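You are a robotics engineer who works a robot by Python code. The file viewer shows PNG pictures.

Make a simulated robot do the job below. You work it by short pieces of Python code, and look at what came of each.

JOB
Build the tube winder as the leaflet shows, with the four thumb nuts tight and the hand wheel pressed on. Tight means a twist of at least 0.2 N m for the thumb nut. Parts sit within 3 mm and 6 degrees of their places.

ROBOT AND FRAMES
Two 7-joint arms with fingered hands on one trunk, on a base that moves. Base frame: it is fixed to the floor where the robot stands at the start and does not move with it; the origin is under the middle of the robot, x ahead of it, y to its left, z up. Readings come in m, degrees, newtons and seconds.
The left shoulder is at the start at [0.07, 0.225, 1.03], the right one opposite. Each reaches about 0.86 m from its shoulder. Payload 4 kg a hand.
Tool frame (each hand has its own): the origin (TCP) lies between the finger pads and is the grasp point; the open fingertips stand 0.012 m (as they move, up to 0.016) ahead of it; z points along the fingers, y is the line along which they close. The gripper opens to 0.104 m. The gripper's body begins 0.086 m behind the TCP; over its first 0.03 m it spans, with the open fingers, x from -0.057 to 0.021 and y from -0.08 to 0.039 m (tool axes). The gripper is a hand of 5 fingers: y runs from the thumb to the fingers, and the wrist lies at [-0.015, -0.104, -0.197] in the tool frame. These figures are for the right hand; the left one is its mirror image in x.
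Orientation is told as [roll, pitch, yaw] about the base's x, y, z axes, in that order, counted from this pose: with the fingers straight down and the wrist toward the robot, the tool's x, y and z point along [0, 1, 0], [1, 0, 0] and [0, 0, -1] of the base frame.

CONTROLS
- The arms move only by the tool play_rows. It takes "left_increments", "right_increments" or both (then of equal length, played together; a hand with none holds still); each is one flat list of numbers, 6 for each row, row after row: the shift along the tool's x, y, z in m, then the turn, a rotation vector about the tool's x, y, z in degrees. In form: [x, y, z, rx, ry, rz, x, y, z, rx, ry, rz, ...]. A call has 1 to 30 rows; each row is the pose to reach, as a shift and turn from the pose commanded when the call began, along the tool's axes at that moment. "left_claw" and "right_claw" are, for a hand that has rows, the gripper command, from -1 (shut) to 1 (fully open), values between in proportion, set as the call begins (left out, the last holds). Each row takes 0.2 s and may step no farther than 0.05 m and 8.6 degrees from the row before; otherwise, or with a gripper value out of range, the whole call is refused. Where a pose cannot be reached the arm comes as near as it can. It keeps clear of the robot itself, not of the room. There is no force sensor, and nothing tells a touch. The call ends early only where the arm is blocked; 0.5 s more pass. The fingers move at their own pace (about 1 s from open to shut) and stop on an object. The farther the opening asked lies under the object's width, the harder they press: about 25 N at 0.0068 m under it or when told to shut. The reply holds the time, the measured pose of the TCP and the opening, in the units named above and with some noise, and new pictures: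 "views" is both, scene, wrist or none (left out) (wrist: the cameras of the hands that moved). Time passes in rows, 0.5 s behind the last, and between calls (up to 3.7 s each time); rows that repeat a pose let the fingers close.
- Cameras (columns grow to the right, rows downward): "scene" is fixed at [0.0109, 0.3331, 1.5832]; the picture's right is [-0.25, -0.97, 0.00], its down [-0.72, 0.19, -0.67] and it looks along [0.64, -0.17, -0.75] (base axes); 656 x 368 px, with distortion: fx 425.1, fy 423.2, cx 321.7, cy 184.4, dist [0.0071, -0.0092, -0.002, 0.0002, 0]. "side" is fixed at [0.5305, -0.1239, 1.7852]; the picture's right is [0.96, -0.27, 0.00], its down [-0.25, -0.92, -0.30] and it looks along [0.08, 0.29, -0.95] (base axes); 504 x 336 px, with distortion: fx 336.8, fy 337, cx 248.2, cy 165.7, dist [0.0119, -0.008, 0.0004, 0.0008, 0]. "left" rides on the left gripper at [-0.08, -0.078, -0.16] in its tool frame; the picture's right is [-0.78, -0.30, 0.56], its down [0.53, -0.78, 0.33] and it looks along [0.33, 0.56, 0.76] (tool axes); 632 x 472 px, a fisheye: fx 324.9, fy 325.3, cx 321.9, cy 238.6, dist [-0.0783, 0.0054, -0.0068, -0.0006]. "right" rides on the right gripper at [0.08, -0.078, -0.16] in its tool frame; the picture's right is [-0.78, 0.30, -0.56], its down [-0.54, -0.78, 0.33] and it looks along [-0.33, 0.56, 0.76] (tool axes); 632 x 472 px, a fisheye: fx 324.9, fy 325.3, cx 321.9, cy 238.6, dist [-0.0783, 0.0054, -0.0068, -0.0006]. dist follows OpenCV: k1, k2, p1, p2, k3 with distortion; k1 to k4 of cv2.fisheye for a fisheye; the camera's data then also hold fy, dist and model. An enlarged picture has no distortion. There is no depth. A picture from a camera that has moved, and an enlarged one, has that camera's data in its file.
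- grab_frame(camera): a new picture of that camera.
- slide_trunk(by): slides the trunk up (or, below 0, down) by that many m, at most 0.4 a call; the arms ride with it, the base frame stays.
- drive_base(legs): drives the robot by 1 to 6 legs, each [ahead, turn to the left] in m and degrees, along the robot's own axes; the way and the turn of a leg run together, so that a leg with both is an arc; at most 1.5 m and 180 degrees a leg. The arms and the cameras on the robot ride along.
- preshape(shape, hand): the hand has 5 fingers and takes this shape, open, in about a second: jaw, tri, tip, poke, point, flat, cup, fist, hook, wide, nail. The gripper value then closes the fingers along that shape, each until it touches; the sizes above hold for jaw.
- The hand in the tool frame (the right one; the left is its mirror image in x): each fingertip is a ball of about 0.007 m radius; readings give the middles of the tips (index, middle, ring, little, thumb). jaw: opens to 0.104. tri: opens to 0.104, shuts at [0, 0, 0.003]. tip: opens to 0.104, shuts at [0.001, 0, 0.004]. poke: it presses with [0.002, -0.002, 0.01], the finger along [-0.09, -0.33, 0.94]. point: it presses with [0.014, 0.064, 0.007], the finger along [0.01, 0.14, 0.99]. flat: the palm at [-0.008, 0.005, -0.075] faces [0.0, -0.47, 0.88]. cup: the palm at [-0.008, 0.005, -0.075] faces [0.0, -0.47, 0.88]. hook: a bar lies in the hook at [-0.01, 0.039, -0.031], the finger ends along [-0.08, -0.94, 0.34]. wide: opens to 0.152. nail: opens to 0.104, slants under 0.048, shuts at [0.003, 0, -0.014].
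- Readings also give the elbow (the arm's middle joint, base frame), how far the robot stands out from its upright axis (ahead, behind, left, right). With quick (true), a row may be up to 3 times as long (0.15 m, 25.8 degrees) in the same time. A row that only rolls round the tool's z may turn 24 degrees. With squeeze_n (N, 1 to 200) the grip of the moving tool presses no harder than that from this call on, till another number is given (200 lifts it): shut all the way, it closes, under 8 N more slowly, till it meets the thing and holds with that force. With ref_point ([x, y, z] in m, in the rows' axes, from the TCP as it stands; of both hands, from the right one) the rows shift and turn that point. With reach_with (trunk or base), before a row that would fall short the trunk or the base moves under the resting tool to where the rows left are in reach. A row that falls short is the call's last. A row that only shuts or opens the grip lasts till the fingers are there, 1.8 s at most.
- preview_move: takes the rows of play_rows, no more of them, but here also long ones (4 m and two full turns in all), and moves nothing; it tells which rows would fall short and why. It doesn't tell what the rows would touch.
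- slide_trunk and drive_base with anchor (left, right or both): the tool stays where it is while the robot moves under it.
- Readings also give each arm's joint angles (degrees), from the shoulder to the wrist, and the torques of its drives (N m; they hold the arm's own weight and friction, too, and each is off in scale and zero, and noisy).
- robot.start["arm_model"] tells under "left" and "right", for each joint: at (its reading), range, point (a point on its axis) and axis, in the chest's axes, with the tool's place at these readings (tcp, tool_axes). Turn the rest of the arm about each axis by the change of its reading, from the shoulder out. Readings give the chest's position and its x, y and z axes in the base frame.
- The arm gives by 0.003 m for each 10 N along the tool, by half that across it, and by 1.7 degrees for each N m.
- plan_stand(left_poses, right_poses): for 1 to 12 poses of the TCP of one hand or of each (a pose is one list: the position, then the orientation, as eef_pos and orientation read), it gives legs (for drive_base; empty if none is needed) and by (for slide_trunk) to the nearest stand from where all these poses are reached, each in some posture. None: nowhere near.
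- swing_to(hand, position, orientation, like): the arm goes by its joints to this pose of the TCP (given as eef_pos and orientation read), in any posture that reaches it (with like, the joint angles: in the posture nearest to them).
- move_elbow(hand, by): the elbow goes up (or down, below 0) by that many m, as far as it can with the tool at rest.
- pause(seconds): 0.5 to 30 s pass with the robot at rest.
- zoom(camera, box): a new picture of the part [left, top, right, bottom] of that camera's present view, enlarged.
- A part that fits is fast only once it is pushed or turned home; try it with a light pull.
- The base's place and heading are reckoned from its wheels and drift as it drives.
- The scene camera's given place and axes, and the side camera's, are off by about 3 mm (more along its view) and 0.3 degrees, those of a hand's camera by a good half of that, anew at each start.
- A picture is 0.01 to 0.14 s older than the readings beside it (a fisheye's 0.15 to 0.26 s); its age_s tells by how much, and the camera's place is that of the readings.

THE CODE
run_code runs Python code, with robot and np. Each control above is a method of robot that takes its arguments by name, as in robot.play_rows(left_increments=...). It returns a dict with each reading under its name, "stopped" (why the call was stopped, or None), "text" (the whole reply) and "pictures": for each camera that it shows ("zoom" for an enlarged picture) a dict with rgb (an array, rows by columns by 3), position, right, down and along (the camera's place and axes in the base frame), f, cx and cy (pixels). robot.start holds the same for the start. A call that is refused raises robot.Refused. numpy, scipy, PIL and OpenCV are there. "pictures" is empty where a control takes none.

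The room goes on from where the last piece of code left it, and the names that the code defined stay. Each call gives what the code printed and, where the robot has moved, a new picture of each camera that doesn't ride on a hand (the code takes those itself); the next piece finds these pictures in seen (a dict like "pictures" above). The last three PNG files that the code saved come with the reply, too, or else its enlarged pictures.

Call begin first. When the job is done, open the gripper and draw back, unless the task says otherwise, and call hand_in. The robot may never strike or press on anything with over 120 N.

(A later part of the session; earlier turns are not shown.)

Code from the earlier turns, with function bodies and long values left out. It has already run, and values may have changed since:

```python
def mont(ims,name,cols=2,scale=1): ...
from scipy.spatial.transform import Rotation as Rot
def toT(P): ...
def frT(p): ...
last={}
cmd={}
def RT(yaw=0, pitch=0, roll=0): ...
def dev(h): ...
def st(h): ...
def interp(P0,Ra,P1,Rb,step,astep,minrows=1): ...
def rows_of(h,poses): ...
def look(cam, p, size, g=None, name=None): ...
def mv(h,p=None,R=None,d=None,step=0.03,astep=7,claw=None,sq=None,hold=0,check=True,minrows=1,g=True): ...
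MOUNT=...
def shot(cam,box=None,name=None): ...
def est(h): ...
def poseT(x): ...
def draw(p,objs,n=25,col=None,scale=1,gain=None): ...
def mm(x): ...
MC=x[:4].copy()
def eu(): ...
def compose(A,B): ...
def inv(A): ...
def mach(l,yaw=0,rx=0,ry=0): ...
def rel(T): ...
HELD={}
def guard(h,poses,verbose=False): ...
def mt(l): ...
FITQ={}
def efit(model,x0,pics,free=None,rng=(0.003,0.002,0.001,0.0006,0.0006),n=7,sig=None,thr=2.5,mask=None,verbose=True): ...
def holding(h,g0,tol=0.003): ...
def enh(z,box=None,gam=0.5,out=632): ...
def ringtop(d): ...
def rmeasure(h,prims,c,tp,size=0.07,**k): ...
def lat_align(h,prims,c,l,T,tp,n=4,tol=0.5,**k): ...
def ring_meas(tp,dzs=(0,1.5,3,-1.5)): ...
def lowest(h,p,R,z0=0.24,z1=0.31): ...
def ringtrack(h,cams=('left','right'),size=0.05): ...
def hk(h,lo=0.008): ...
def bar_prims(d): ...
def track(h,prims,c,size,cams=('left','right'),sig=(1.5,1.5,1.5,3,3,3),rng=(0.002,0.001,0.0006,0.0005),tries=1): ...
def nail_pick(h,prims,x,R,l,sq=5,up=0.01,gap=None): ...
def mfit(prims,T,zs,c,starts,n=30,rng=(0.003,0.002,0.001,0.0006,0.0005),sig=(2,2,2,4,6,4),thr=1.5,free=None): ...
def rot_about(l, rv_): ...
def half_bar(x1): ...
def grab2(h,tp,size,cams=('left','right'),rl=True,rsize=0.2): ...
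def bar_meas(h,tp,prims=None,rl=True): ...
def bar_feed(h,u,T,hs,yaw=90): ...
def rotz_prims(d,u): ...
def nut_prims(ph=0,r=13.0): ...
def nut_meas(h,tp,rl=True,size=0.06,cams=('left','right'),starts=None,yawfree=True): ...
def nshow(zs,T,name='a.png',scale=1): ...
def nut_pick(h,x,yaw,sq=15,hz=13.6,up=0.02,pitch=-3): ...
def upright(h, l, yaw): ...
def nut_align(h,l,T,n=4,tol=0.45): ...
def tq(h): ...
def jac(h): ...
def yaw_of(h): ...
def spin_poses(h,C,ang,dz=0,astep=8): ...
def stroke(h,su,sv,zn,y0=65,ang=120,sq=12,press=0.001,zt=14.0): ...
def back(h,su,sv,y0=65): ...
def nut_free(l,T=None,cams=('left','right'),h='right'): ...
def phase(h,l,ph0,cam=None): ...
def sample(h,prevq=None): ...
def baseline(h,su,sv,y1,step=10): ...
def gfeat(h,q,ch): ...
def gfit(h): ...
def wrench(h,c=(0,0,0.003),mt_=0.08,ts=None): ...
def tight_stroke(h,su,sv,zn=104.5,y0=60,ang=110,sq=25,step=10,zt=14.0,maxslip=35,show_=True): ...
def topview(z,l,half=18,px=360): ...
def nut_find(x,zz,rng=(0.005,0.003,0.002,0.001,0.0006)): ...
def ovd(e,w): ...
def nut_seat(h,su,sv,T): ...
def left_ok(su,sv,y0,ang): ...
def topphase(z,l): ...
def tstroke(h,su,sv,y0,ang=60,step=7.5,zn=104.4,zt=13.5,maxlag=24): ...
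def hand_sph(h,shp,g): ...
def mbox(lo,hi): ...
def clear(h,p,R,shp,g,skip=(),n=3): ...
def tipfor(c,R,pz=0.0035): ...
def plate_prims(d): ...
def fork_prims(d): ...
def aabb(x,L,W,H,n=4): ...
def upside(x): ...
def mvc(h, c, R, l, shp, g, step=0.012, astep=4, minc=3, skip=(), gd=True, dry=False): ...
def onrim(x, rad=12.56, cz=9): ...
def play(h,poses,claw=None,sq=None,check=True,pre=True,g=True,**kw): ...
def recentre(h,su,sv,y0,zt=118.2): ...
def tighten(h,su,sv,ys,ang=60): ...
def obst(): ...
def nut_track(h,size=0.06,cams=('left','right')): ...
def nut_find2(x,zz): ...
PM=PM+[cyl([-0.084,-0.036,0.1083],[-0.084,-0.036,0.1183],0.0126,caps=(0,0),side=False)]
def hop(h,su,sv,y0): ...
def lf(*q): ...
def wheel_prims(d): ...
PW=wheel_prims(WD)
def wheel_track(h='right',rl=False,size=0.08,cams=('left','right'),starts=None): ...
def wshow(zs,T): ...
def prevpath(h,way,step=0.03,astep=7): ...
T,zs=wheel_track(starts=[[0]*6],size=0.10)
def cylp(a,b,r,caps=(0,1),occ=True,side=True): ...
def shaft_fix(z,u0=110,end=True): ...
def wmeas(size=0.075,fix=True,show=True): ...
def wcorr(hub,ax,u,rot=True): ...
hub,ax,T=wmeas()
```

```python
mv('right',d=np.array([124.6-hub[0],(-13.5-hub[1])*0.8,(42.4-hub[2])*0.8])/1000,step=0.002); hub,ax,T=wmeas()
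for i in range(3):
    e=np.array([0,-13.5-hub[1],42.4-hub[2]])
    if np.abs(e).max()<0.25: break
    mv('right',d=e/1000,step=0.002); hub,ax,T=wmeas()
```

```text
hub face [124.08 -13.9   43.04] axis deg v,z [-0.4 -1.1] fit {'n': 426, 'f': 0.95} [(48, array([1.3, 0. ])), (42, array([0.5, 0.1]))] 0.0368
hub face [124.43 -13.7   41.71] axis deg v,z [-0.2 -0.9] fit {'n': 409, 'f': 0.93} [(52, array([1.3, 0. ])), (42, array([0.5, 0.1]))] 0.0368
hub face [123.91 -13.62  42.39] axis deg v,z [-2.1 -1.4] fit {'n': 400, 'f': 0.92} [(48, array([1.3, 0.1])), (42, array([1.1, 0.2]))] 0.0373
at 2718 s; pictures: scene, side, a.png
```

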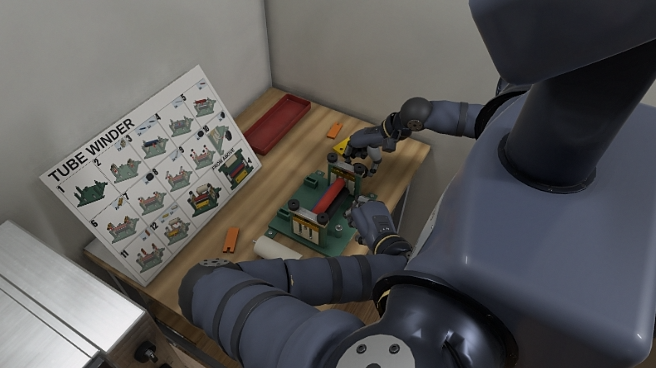

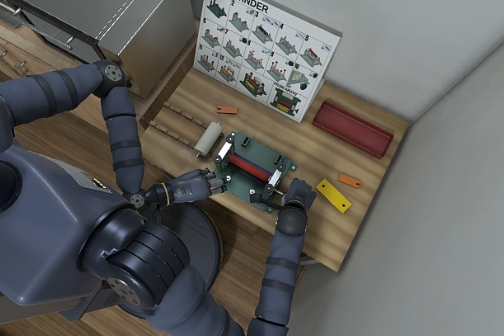

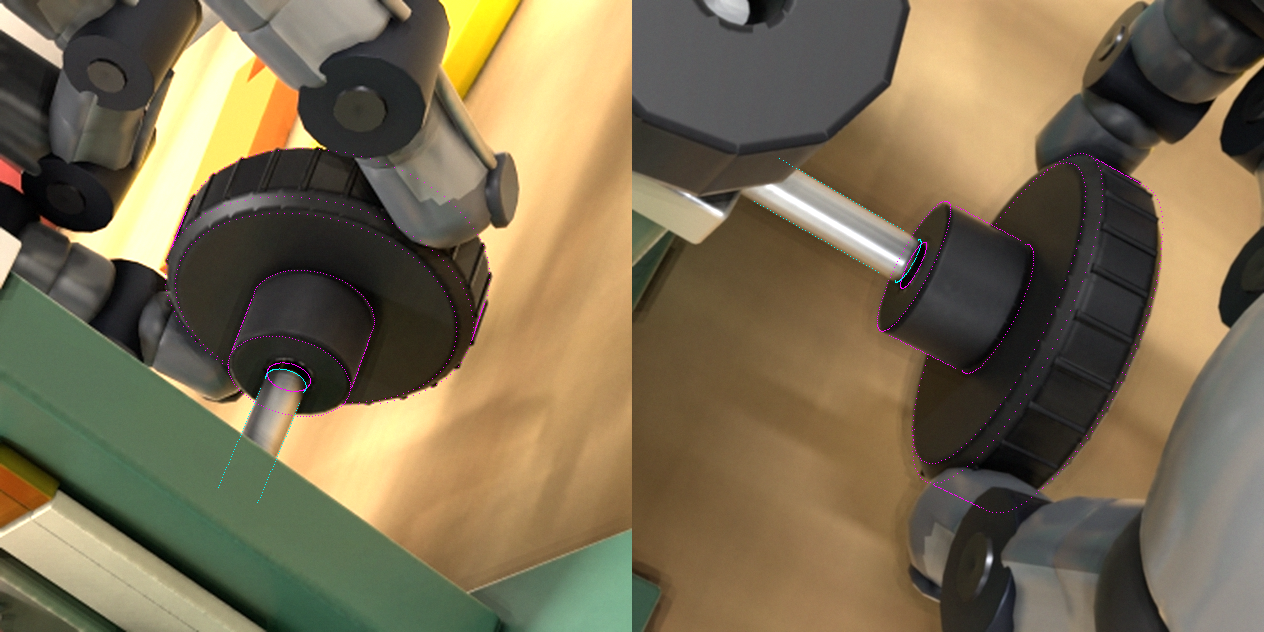

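```python
def wmeas2(size=0.075,show=True):
    tp=mt([126,-13.5,42.4]); zs,tool=grab2('right',tp,size,rl=False)
    for z,x in zip(zs,([1.3,0.0],[0.8,0.1])): z['position']=z['position']-(z['right']*x[0]+z['down']*x[1])/1000
    T0=compose(tool,HELD['right']); T0=(T0[0]+zs[1]['position']-(tool[0]+tool[1]@MOUNT['right'][0]),T0[1])
    res=mfit(PW,T0,zs,(0,0,12),[[0]*6,[1,0,0,0,0,0],[-1,0,0,0,0,0],[0,1,0,0,0,0],[0,-1,0,0,0,0],[0,0,-1.5,0,0,0],[0,0,-3,0,0,0]],n=16,rng=(0.002,0.001,0.0006,0.0005),sig=(1.5,1.5,1.5,5,5,.01),thr=1.0)
    T=res[0][2]; hub=rel((T[0]+T[1]@[0,0,0.0235],T[1]))[:3]; ax=poseT(mm(MC))[1].T@T[1][:,2]; H=compose(inv(tool),T)
    print('hub face',np.round(hub,2),'axis deg v,z',np.round(np.degrees(ax[1:]),1),'fit',FITQ,'in tool',np.round((H[0]+H[1]@[0,0,0.0056])*1000,1),last['right_finger_gap'],'dev',np.round(dev('right')[0],1))
    if show: mont([draw(z,[(PW,T),([cylp((100,-13.5,42.4),(112,-13.5,42.4),3.0)],poseT(mm(MC)))],n=40,gain=2) for z in zs],'a.png')
    return hub,ax,T
mv('right',d=[-0.004,0,0],step=0.0015); hub,ax,T=wmeas2()
```

```text
hub face [118.7  -14.6   42.34] axis deg v,z [-1.3  0.9] fit {'n': 402, 'f': 0.92} in tool [ 1.4 -2.1  2.1] 0.0368 dev [-1.2 -1.  -1.5]
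at 2720 s; pictures: scene, side, a.png
```

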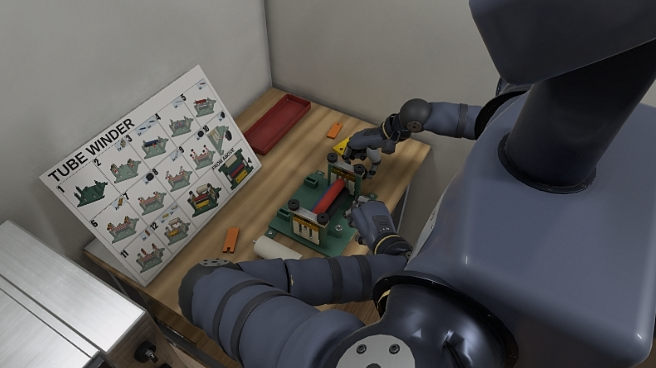

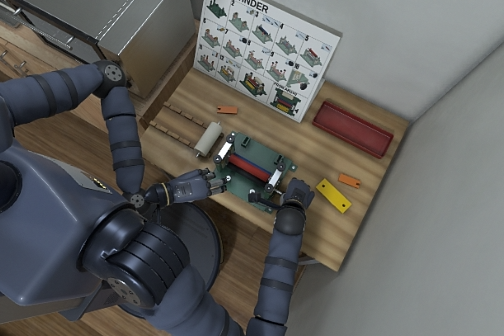

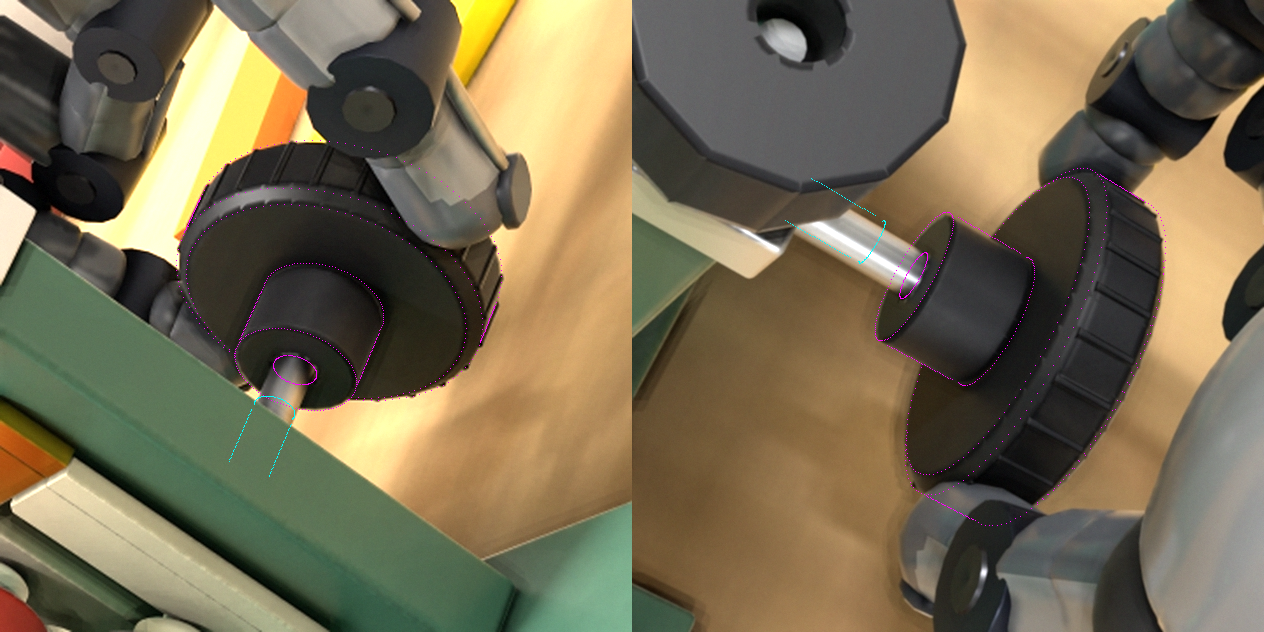

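```python
w0=wrench('right')[0]; print(np.round(w0,1))
mv('right',d=[-0.003,0.0004,0],step=0.0015); hub,ax,T=wmeas2(); print(np.round(wrench('right')[0]-w0,1))
mv('right',d=[-0.003,0,0],step=0.0015); hub,ax,T=wmeas2(); print(np.round(wrench('right')[0]-w0,1))
```

```text
[-0.2 -0.3 -0.2 -0.   0.  -0.1]
hub face [116.41 -13.73  42.45] axis deg v,z [-0.9  2.5] fit {'n': 413, 'f': 0.93} in tool [ 1.3 -2.3  2.5] 0.0373 dev [-0.7  0.3 -1. ]
[-0.7  0.6 -0.3  0.  -0.  -0. ]
hub face [113.2  -13.27  42.39] axis deg v,z [-0.6  0.4] fit {'n': 394, 'f': 0.93} in tool [ 1.3 -2.3  2.3] 0.0373 dev [ 0.1  1.5 -1. ]
[ 0.1  0.6  0.  -0.  -0.  -0. ]
at 2723 s; pictures: scene, side, a.png
```

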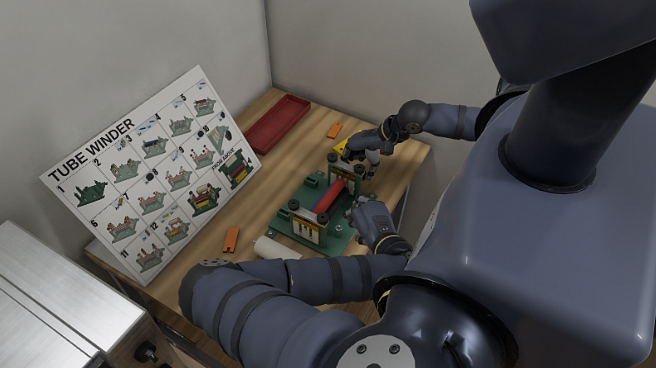

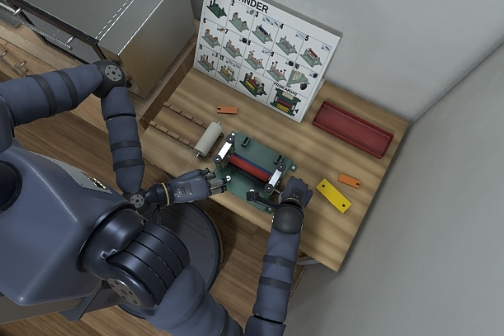

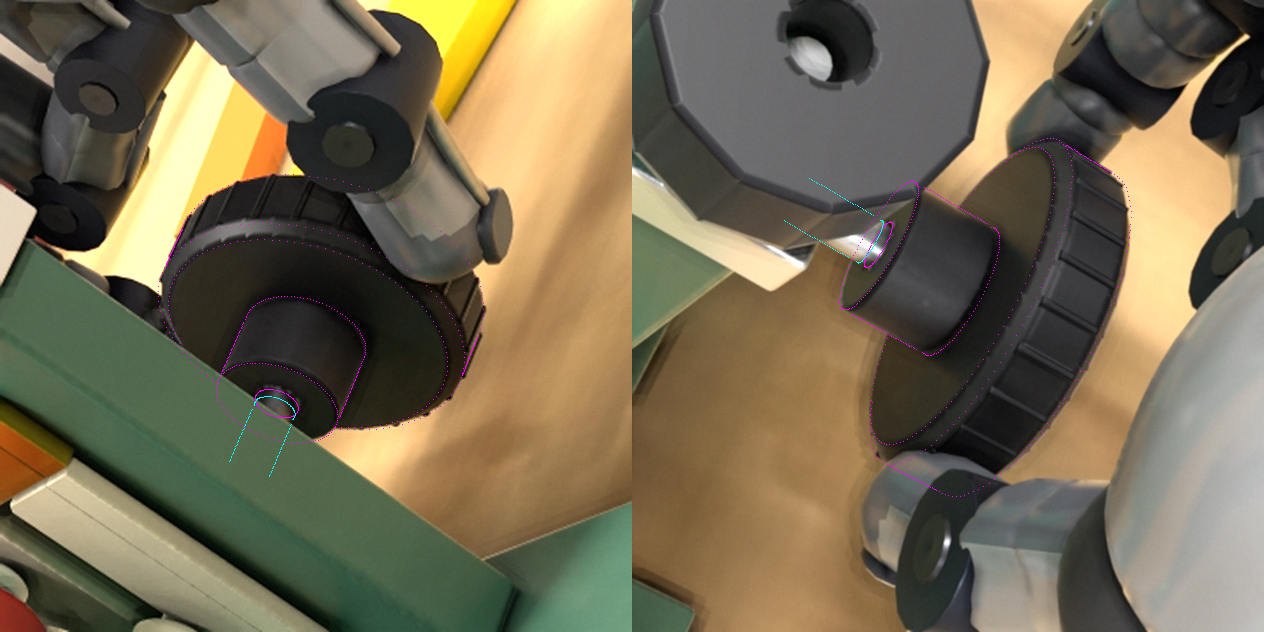

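```python
for i in range(2):
    mv('right',d=[-0.002,0,0],step=0.001); hub,ax,T=wmeas2(); print(np.round(wrench('right')[0]-w0,1))
zz=look('side',mt([115,-13.5,42.4]),0.12); z2=look('left',mt([-90,-13.5,42.4]),0.1)
mont([enh(x) for x in (zz,z2) if x is not None],'b.png')
```

```text
hub face [111.56 -13.42  42.58] axis deg v,z [-0.8 -0.3] fit {'n': 342, 'f': 0.94} in tool [ 1.1 -2.   2.5] 0.0373 dev [ 0.3 -0.4  0.1]
[-0.6  0.4  0.7  0.  -0.   0. ]
hub face [110.07 -13.04  42.36] axis deg v,z [-1.   0.8] fit {'n': 313, 'f': 0.92} in tool [ 0.3 -2.2  2.2] 0.0372 dev [ 0.3  0.1 -0.9]
[-2.2  1.  -0.7 -0.  -0.  -0. ]
at 2726 s; pictures: scene, side, a.png, b.png
```

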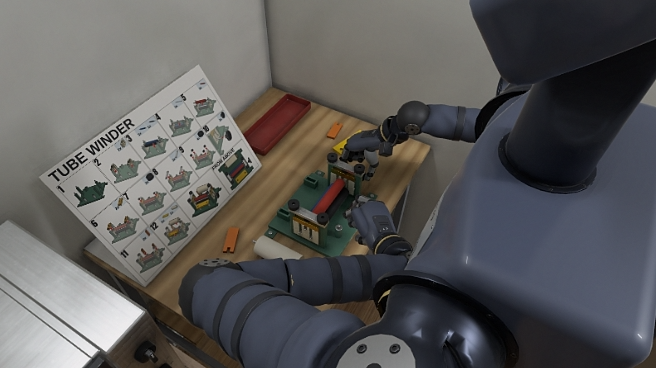

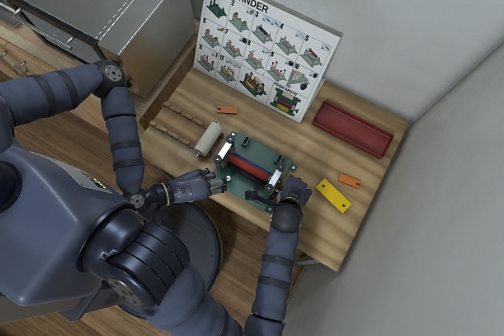

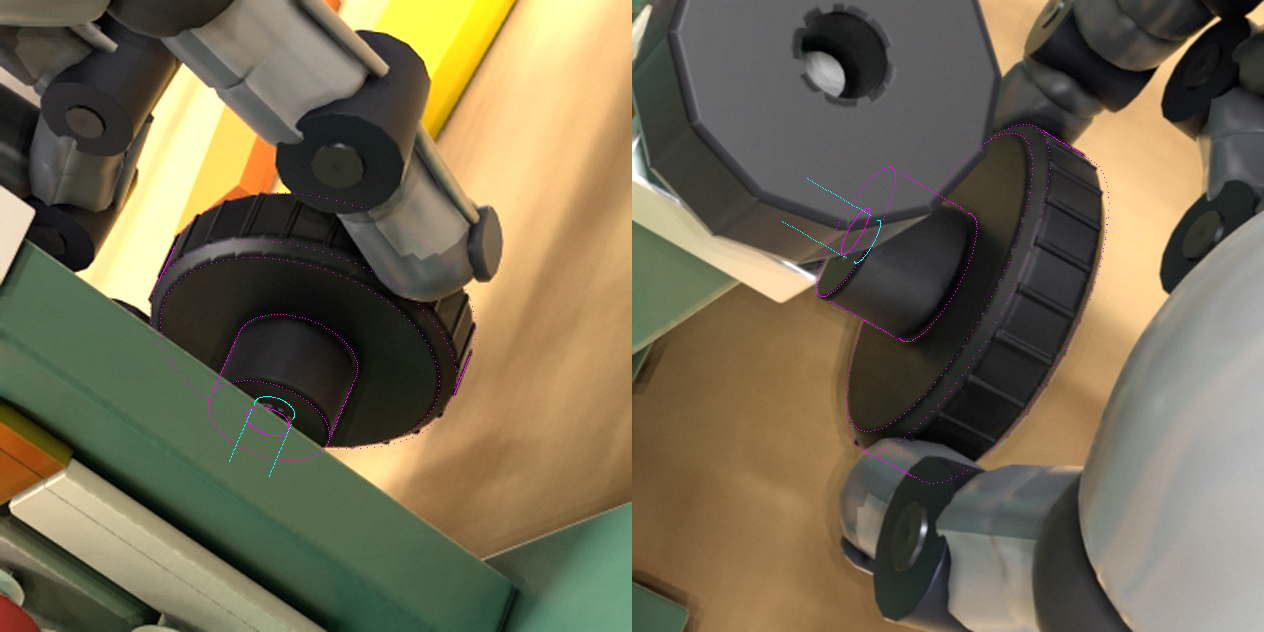

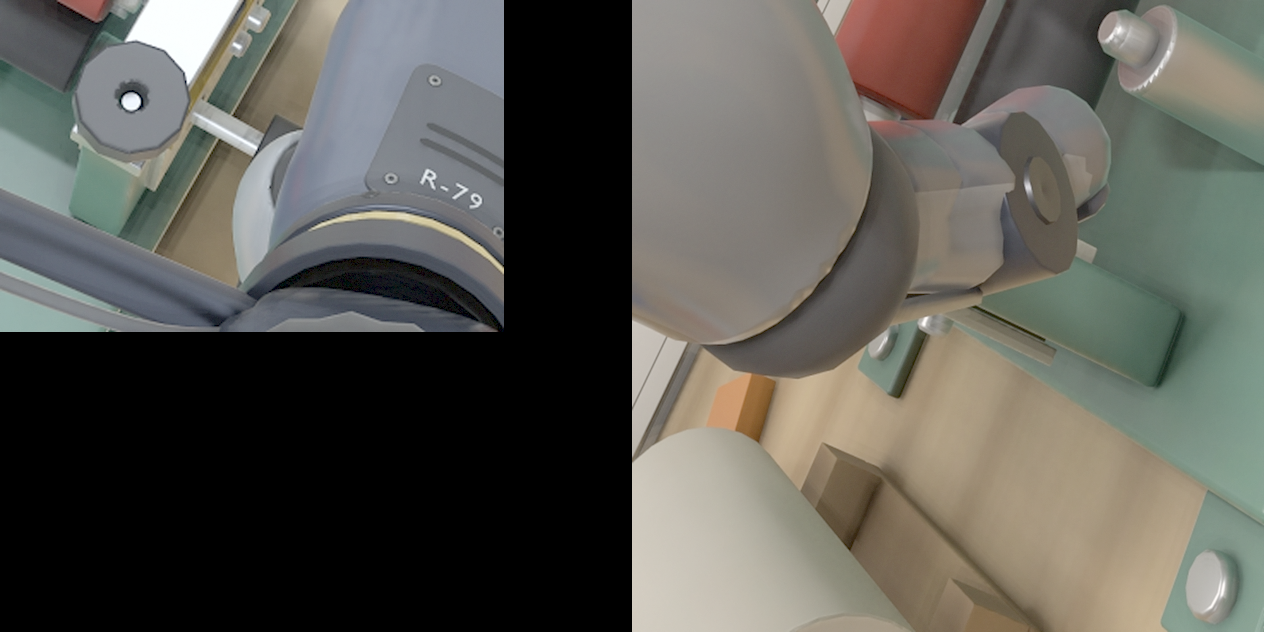

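```python
print([ (np.round(p[1]*1000,1),np.round(p[2]*1000,1),round(p[3]*1000,1)) for p in PM if p[0]=='cyl' and abs(p[1][1]+0.0135)<0.002])
za=look('left',mt([70,-13.5,42.4]),0.06); zb=look('side',mt([75,-13.5,42.4]),0.09); zc=look('side',mt([-80,-13.5,42.4]),0.09); zd=look('right',mt([75,-13.5,42.4]),0.06)
mont([draw(za,[(PM,poseT(mm(MC)))],gain=2.5),draw(zd,[(PM,poseT(mm(MC)))],gain=2.5),enh(zb),enh(zc)],'a.png')
g=shot('scene'); z1=shot('scene',[195,120,245,165]); z2=shot('scene',[210,140,265,195]); 
g=shot('side'); z3=shot('side',[265,85,305,118])
mont([enh(z1,gam=0.7),enh(z2,gam=0.7),enh(z3,gam=0.7)],'b.png')
```

```text
[(array([-65. , -13.5,  42.6]), array([-48.8, -13.5,  42.6]), np.float64(12.0)), (array([-48.8, -13.5,  42.6]), array([-32.5, -13.5,  42.6]), np.float64(12.0)), (array([-32.5, -13.5,  42.6]), array([-16.2, -13.5,  42.6]), np.float64(12.0)), (array([-16.2, -13.5,  42.6]), array([  0. , -13.5,  42.6]), np.float64(12.0)), (array([  0. , -13.5,  42.6]), array([ 16.2, -13.5,  42.6]), np.float64(12.0)), (array([ 16.2, -13.5,  42.6]), array([ 32.5, -13.5,  42.6]), np.float64(12.0)), (array([ 32.5, -13.5,  42.6]), array([ 48.8, -13.5,  42.6]), np.float64(12.0)), (array([ 48.8, -13.5,  42.6]), array([ 65. , -13.5,  42.6]), np.float64(12.0)), (array([-65. , -13.5,  42.6]), array([-65. , -13.5,  42.6]), np.float64(11.6)), (array([ 65. , -13.5,  42.6]), array([ 65. , -13.5,  42.6]), np.float64(11.6)), (array([-72. , -13.5,  42.6]), array([-65. , -13.5,  42.6]), np.float64(6.0)), (array([ 72. , -13.5,  42.6]), array([ 65. , -13.5,  42.6]), np.float64(6.0)), (array([-97.3, -13.5,  42.6]), array([-84.6, -13.5,  42.6]), np.float64(3.0)), (array([-84.6, -13.5,  42.6]), array([-72. , -13.5,  42.6]), np.float64(3.0)), (array([ 72. , -13.5,  42.6]), array([ 84.7, -13.5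,  42.6]), np.float64(3.0)), (array([ 84.7, -13.5,  42.6]), array([ 97.5, -13.5,  42.6]), np.float64(3.0)), (array([ 97.5, -13.5,  42.6]), array([110.2, -13.5,  42.6]), np.float64(3.0)), (array([110.2, -13.5,  42.6]), array([123. , -13.5,  42.6]), np.float64(3.0))]
at 2726 s; pictures: a.png, b.png
```

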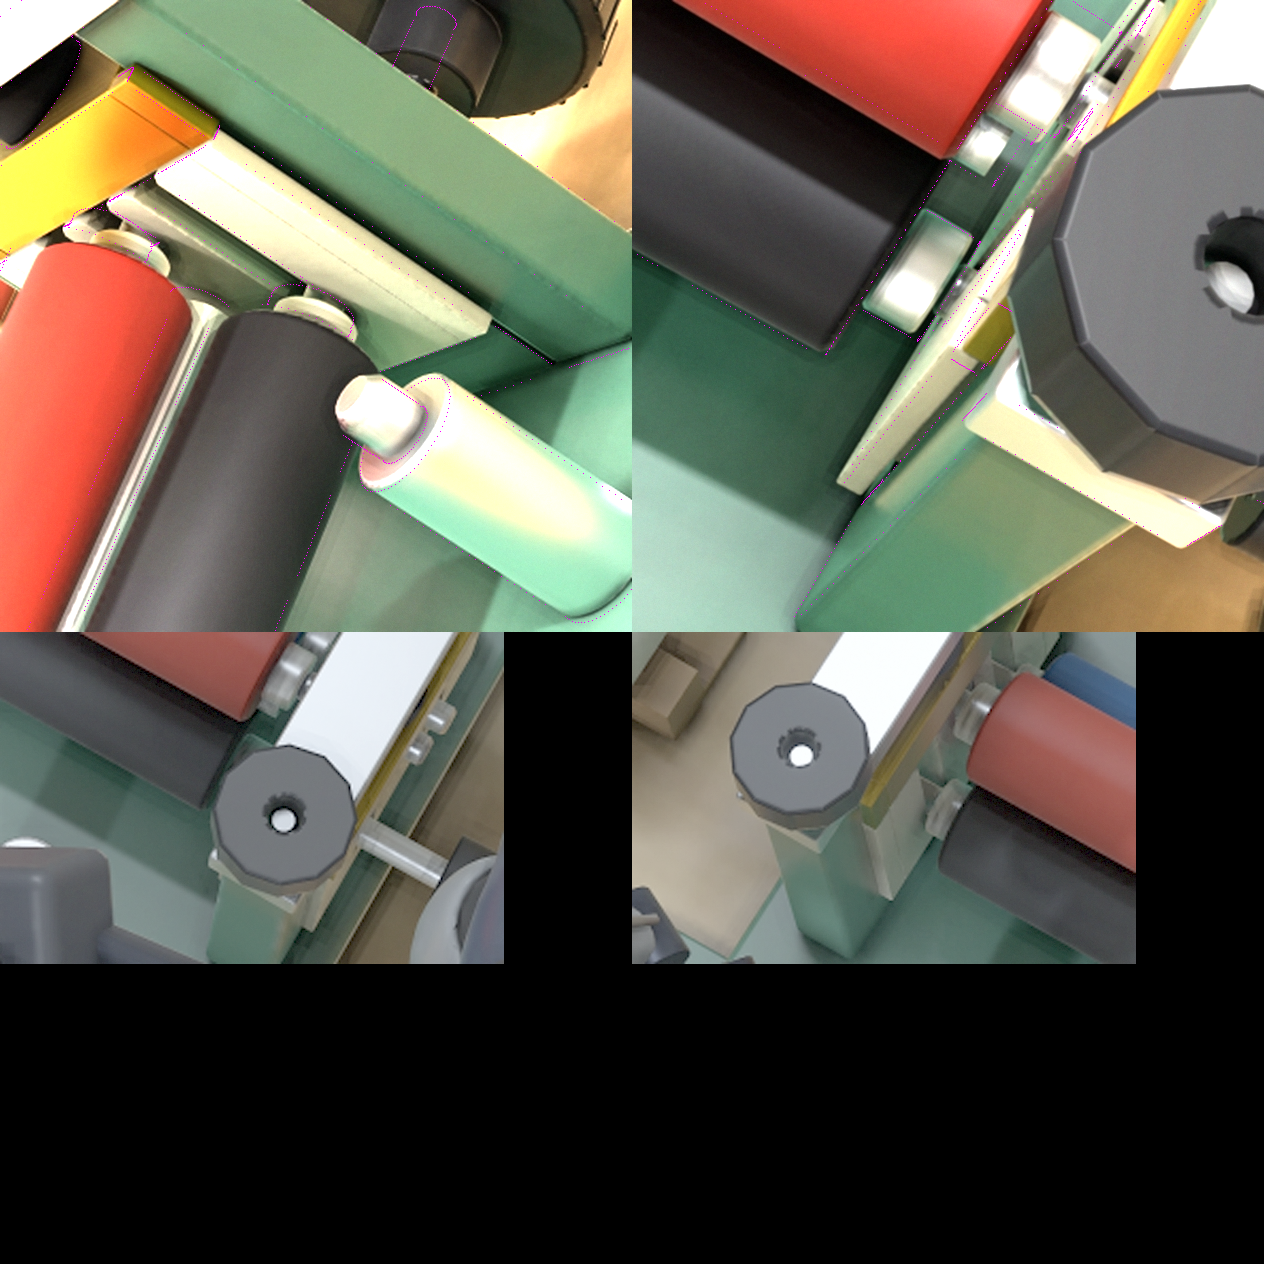

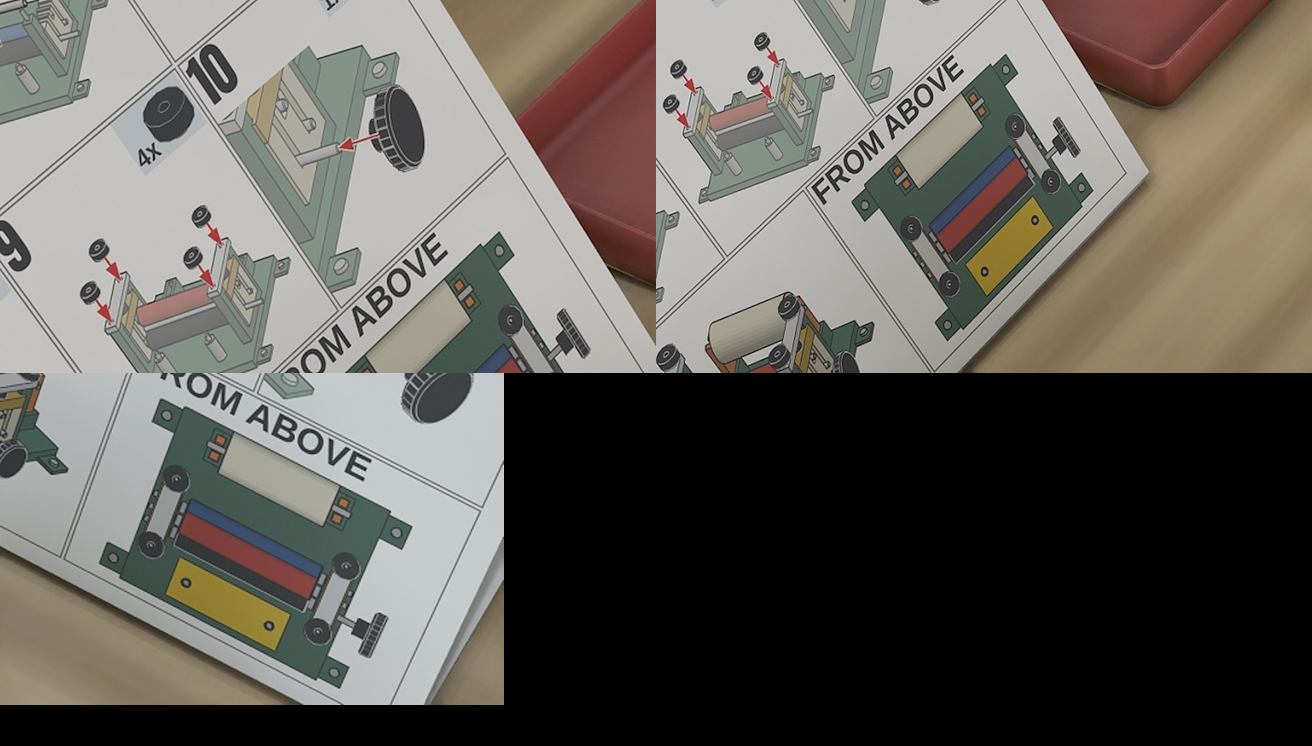

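```python
for i in range(2):
    mv('right',d=[-0.0015,0,0],step=0.001); hub,ax,T=wmeas2(); print(np.round(wrench('right')[0]-w0,1),last['right_fingertips'][0],last['right_fingertips'][4])
```

```text
hub face [109.48 -13.11  42.24] axis deg v,z [0.6 1. ] fit {'n': 306, 'f': 0.95} in tool [ 0.9 -2.4  1.8] 0.0371 dev [ 0.6  0.6 -1.5]
[-4.1  1.5 -1.6  0.  -0.   0. ] [0.0001, 0.0267, 0.0031] [0.0, -0.0287, 0.0029]
hub face [109.65 -12.07  41.89] axis deg v,z [0.1 1. ] fit {'n': 311, 'f': 0.97} in tool [ 0.1 -1.9  2.7] 0.0371 dev [ 1.8  1.  -1.5]
[-5.4  1.5 -1.5 -0.  -0.   0. ] [0.0001, 0.0267, 0.0031] [-0.0009, -0.0285, 0.0024]
at 2730 s; pictures: scene, side, a.png
```

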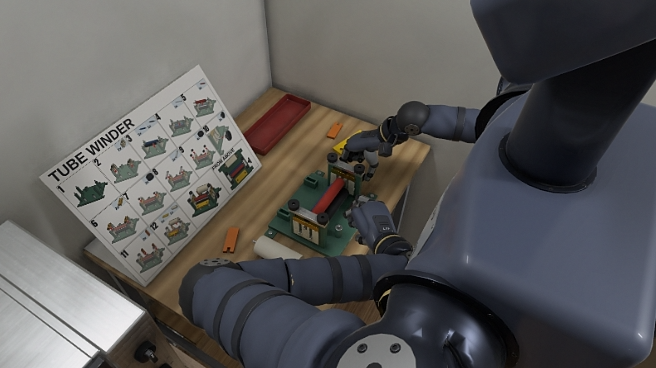

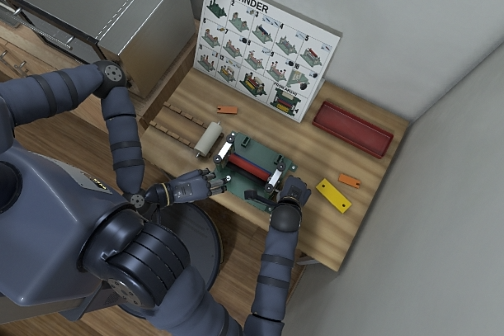

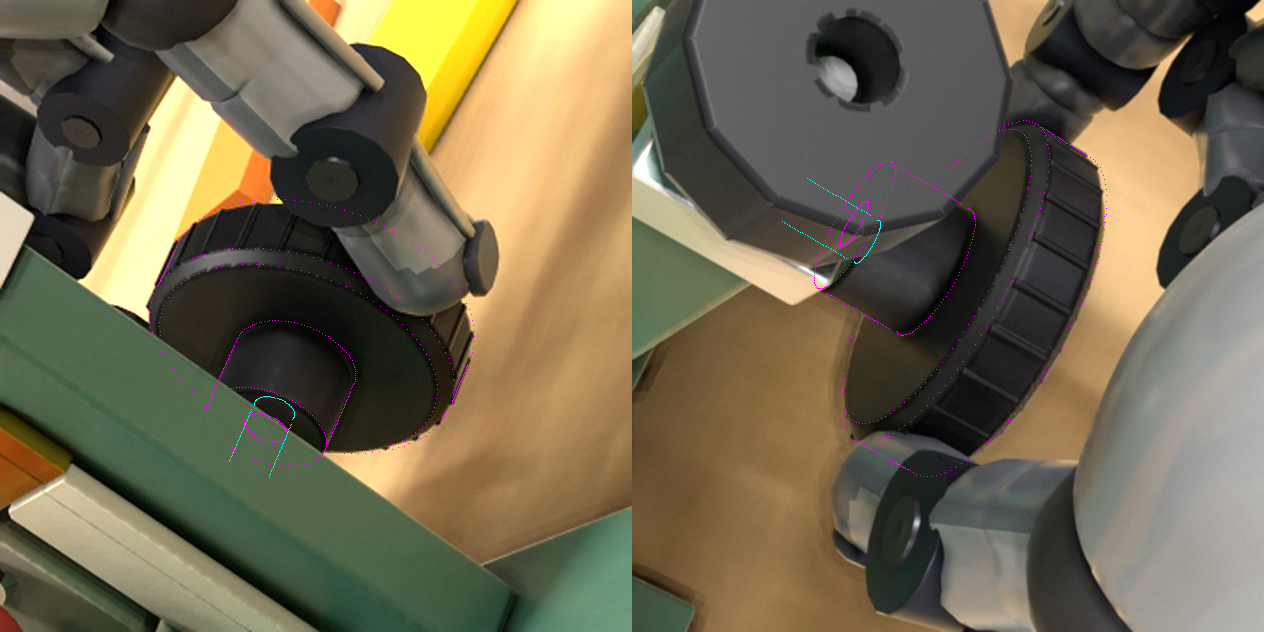

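```python
isblk=lambda p: p[0]=='cyl' and abs(p[1][1]+0.0135)<0.002 and abs(p[1][2]-0.0426)<0.002
PBLK=[p for p in PM if isblk(p)]; PREST=[p for p in PM if not isblk(p)]
def shiftp(prims,d): return [(p[0],p[1]+d,p[2]+d)+tuple(p[3:]) for p in prims]
def rollpos(cams=('right','left'),u=68,size=0.06,show=True):
    out=[]; ims=[]
    for cam in cams:
        z=look(cam,mt([u,-13.5,42.4]),size); M=poseT(mm(MC))
        best=None
        for s in (0,-1.5,-3,1.5):
            md=lambda x,p:(PREST+shiftp(PBLK,np.array([x[2]/1000,0,0])),(M[0]+(z['right']*x[0]+z['down']*x[1])/1000,M[1]))
            x=efit(md,[0,0,s],[z],rng=(0.0015,0.001,0.0006,0.0004),n=14,sig=[2,2,2],thr=1.0,verbose=False)
            if best is None or FITQ['n']>best[0]: best=(FITQ['n'],x)
        out.append((cam,best[0],np.round(best[1],2))); ims.append(draw(z,[md(best[1],z)],gain=2,n=30))
    print(out)
    if show: mont(ims,'b.png')
    return out
rollpos();
```

```text
[('right', 461, array([ 0.46, -0.63, -1.4 ])), ('left', 412, array([ 0.31,  0.26, -2.83]))]
at 2737 s; pictures: b.png
```

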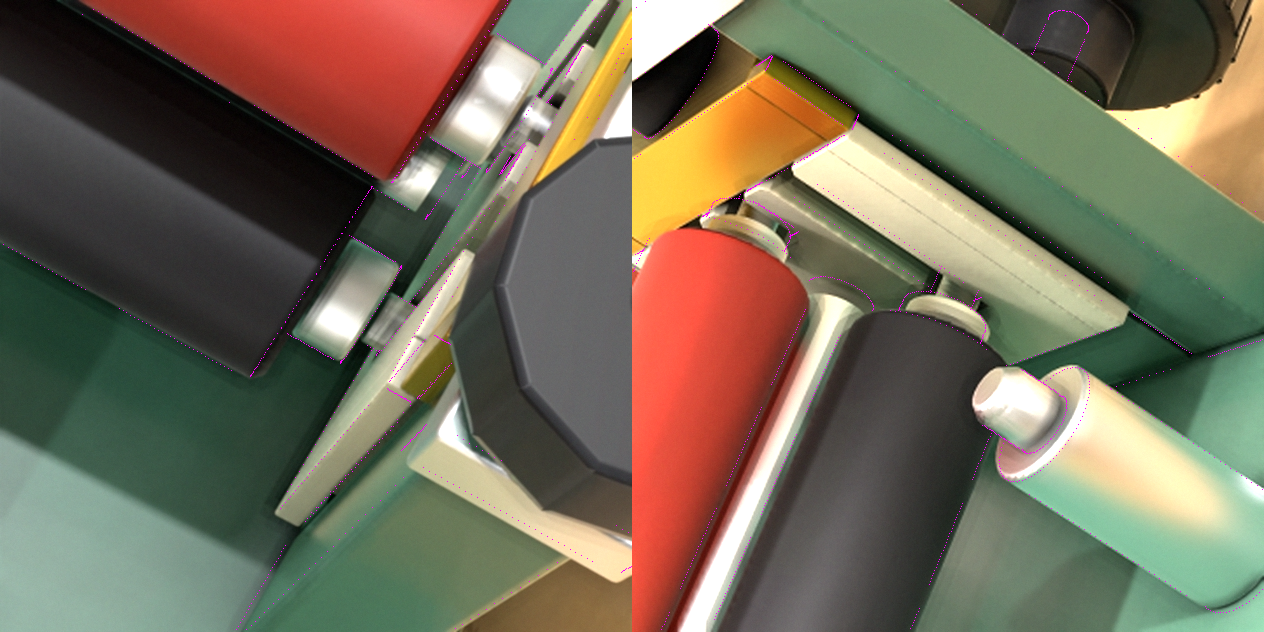

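```python
for i in range(3):
    mv('right',d=[-0.002,0,0],step=0.001); hub,ax,T=wmeas2(); print(np.round(wrench('right')[0]-w0,1),last['right_fingertips'][0],last['right_fingertips'][4])
    H=compose(inv(est('right')),T)
    if (H[0]+H[1]@[0,0,0.0056])[0]<-0.0025: break
rollpos();
```

```text
hub face [109.01 -11.7   41.99] axis deg v,z [-0.1  1. ] fit {'n': 292, 'f': 0.94} in tool [-1.  -1.7  2.5] 0.0365 dev [ 2.4  0.  -0.9]
[-8.3  0.  -1.5  0.  -0.   0.1] [0.0, 0.0269, 0.0042] [-0.0026, -0.0281, 0.003]
hub face [108.96 -11.68  42.02] axis deg v,z [-0.   1.1] fit {'n': 293, 'f': 0.96} in tool [-0.9 -1.7  2.5] 0.0365 dev [ 4.4  0.  -0.9]
[-9.1  0.2 -1.6  0.  -0.   0.1] [0.0, 0.0269, 0.0042] [-0.0016, -0.0289, 0.0026]
hub face [109.13 -11.66  41.59] axis deg v,z [ 0.5 -0.2] fit {'n': 283, 'f': 0.93} in tool [-1.9 -1.7  2.5] 0.0365 dev [ 5.2 -0.2  0.5]
[-13.1   0.3  -1.9   0.    0.    0.2] [0.0, 0.0269, 0.0042] [-0.0016, -0.0289, 0.0026]
[('right', 425, array([-0.14, -1.1 , -1.51])), ('left', 390, array([0.45, 0.24, 0.01]))]
at 2752 s; pictures: scene, side, a.png, b.png
```

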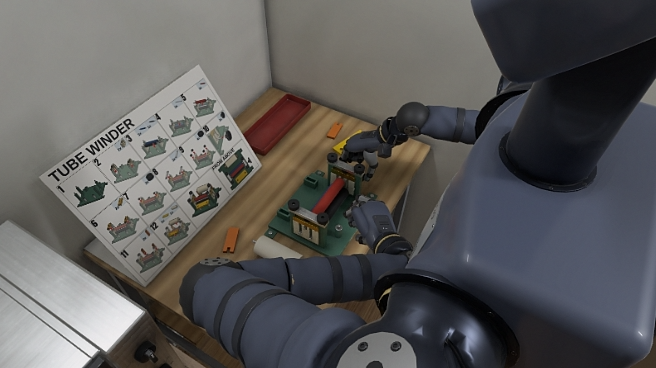

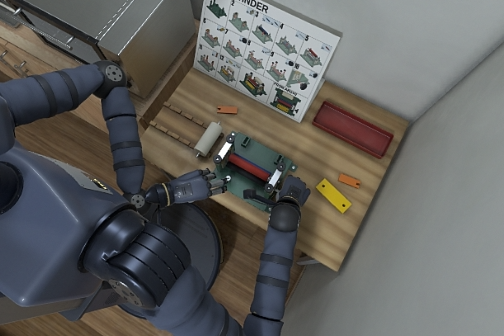

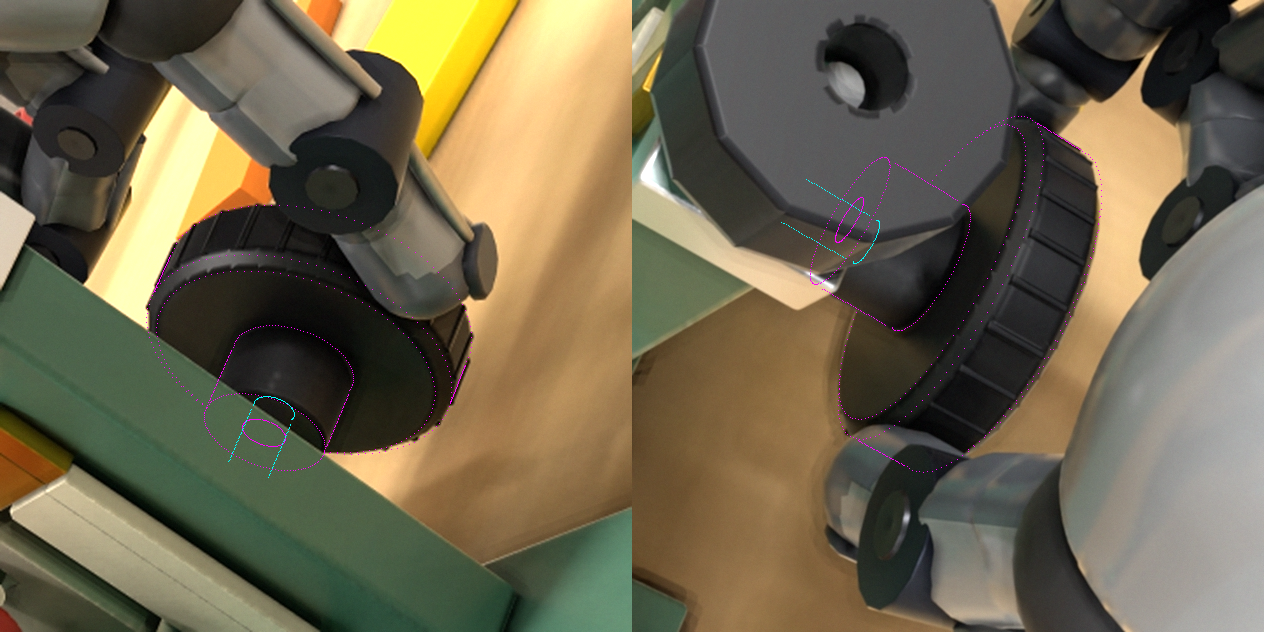

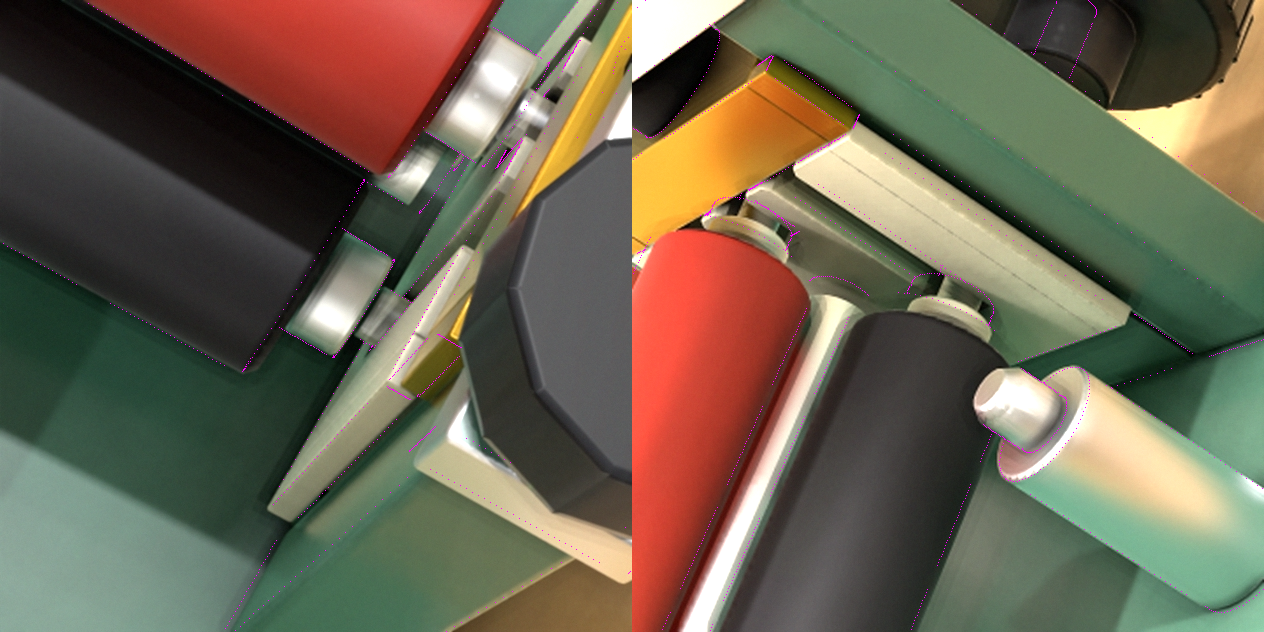

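```python
mv('right',d=[0.008,0,0],step=0.002); hub,ax,T=wmeas2(); print(np.round(wrench('right')[0]-w0,1)); rollpos(('right',),show=False)
for i in range(3):
    mv('right',d=[0.0015,0,0],step=0.001); hub,ax,T=wmeas2(); print(np.round(wrench('right')[0]-w0,1)); rollpos(('right',))
```

```text
hub face [109.06 -12.55  43.05] axis deg v,z [ 0.2 -0.3] fit {'n': 292, 'f': 0.94} in tool [ 1.2 -2.3  1.6] 0.037 dev [1.  0.8 0.2]
[-3.9 -0.1 -0.6  0.  -0.  -0.1]
[('right', 472, array([ 0.32, -0.73, -1.42]))]
hub face [109.33 -12.45  42.93] axis deg v,z [ 0.3 -0.4] fit {'n': 300, 'f': 0.94} in tool [ 1.1 -2.1  1.8] 0.037 dev [-0.5  0.6  0.2]
[-1.1  0.1 -0.4 -0.  -0.   0.1]
[('right', 475, array([ 0.43, -0.8 , -1.28]))]
hub face [110.07 -11.8   42.71] axis deg v,z [ 0.4 -0.1] fit {'n': 307, 'f': 0.91} in tool [ 1.4 -2.   2.1] 0.0374 dev [-1.3 -0.4 -1.3]
[ 1.8 -0.1 -0.3 -0.  -0.   0. ]
[('right', 483, array([ 0.79, -0.88,  0.35]))]
hub face [112.33 -12.47  43.07] axis deg v,z [-0.1  0.6] fit {'n': 356, 'f': 0.92} in tool [ 0.8 -2.   2.7] 0.0374 dev [-2.   0.5 -0.3]
[ 2.1  0.4 -0.  -0.  -0.   0. ]
[('right', 474, array([ 0.35, -0.94,  1.58]))]
at 2777 s; pictures: scene, side, a.png, b.png
```

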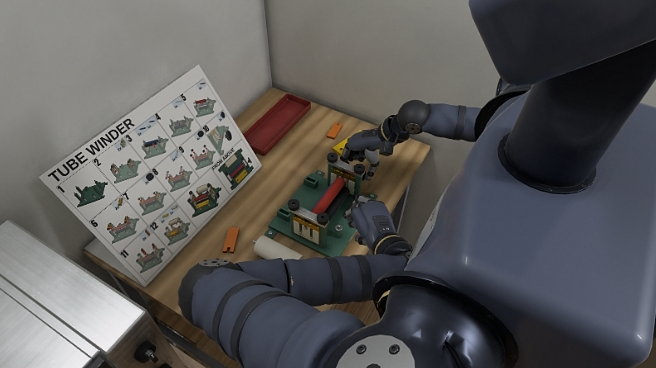

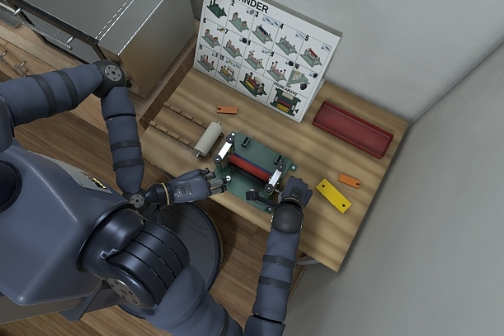

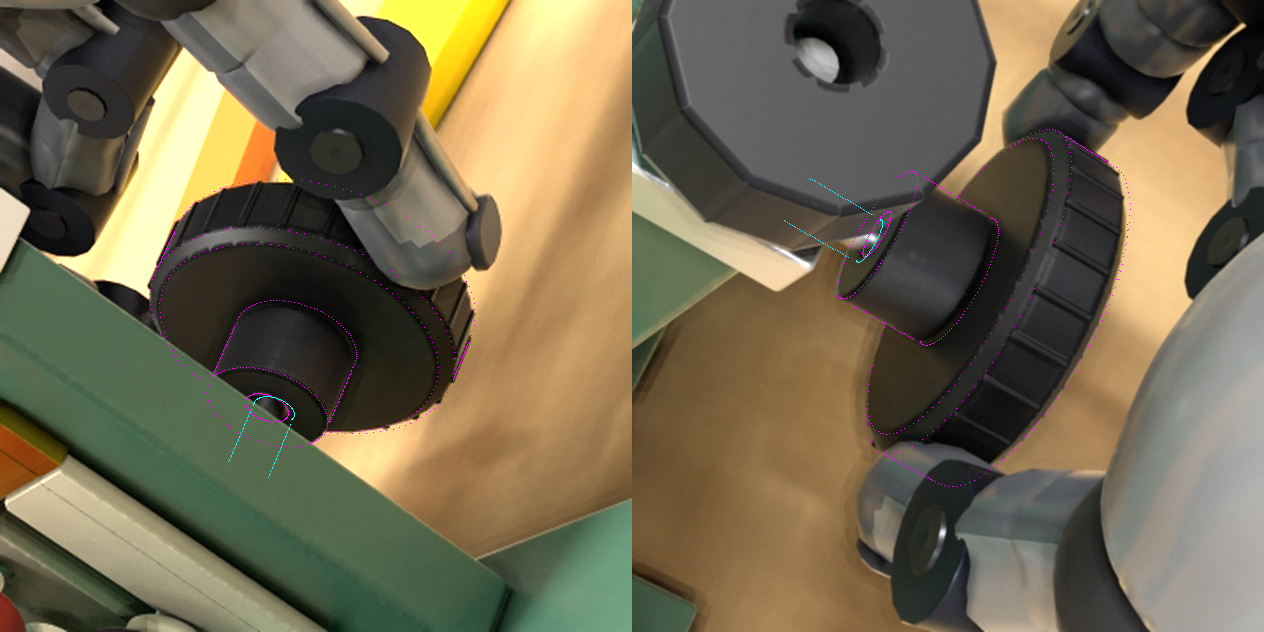

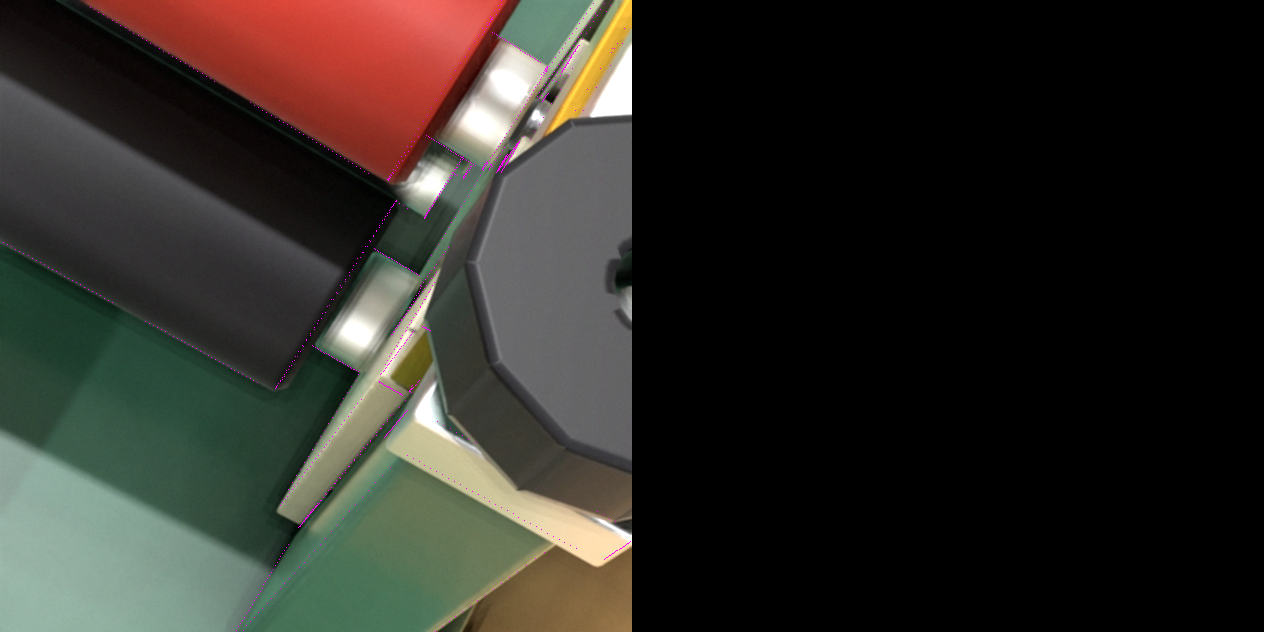

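```python
for i in range(2):
    mv('right',d=[0.002,0,0],step=0.001); hub,ax,T=wmeas2(); print(np.round(wrench('right')[0]-w0,1))
rollpos(('right',));
```

```text
hub face [113.42 -11.84  42.21] axis deg v,z [0.4 0.5] fit {'n': 372, 'f': 0.92} in tool [ 1.1 -1.6  2.9] 0.0374 dev [-1.9  0.5 -1.1]
[ 3.7 -0.3 -0.  -0.  -0.   0.1]
hub face [113.56 -11.83  42.21] axis deg v,z [0.4 0.6] fit {'n': 354, 'f': 0.92} in tool [ 1.3 -1.7  2.9] 0.0374 dev [-3.8  0.5 -1.1]
[ 4.5 -0.4  0.3  0.  -0.   0.1]
[('right', 399, array([ 1.25, -0.14, -2.97]))]
at 2787 s; pictures: scene, side, a.png, b.png
```

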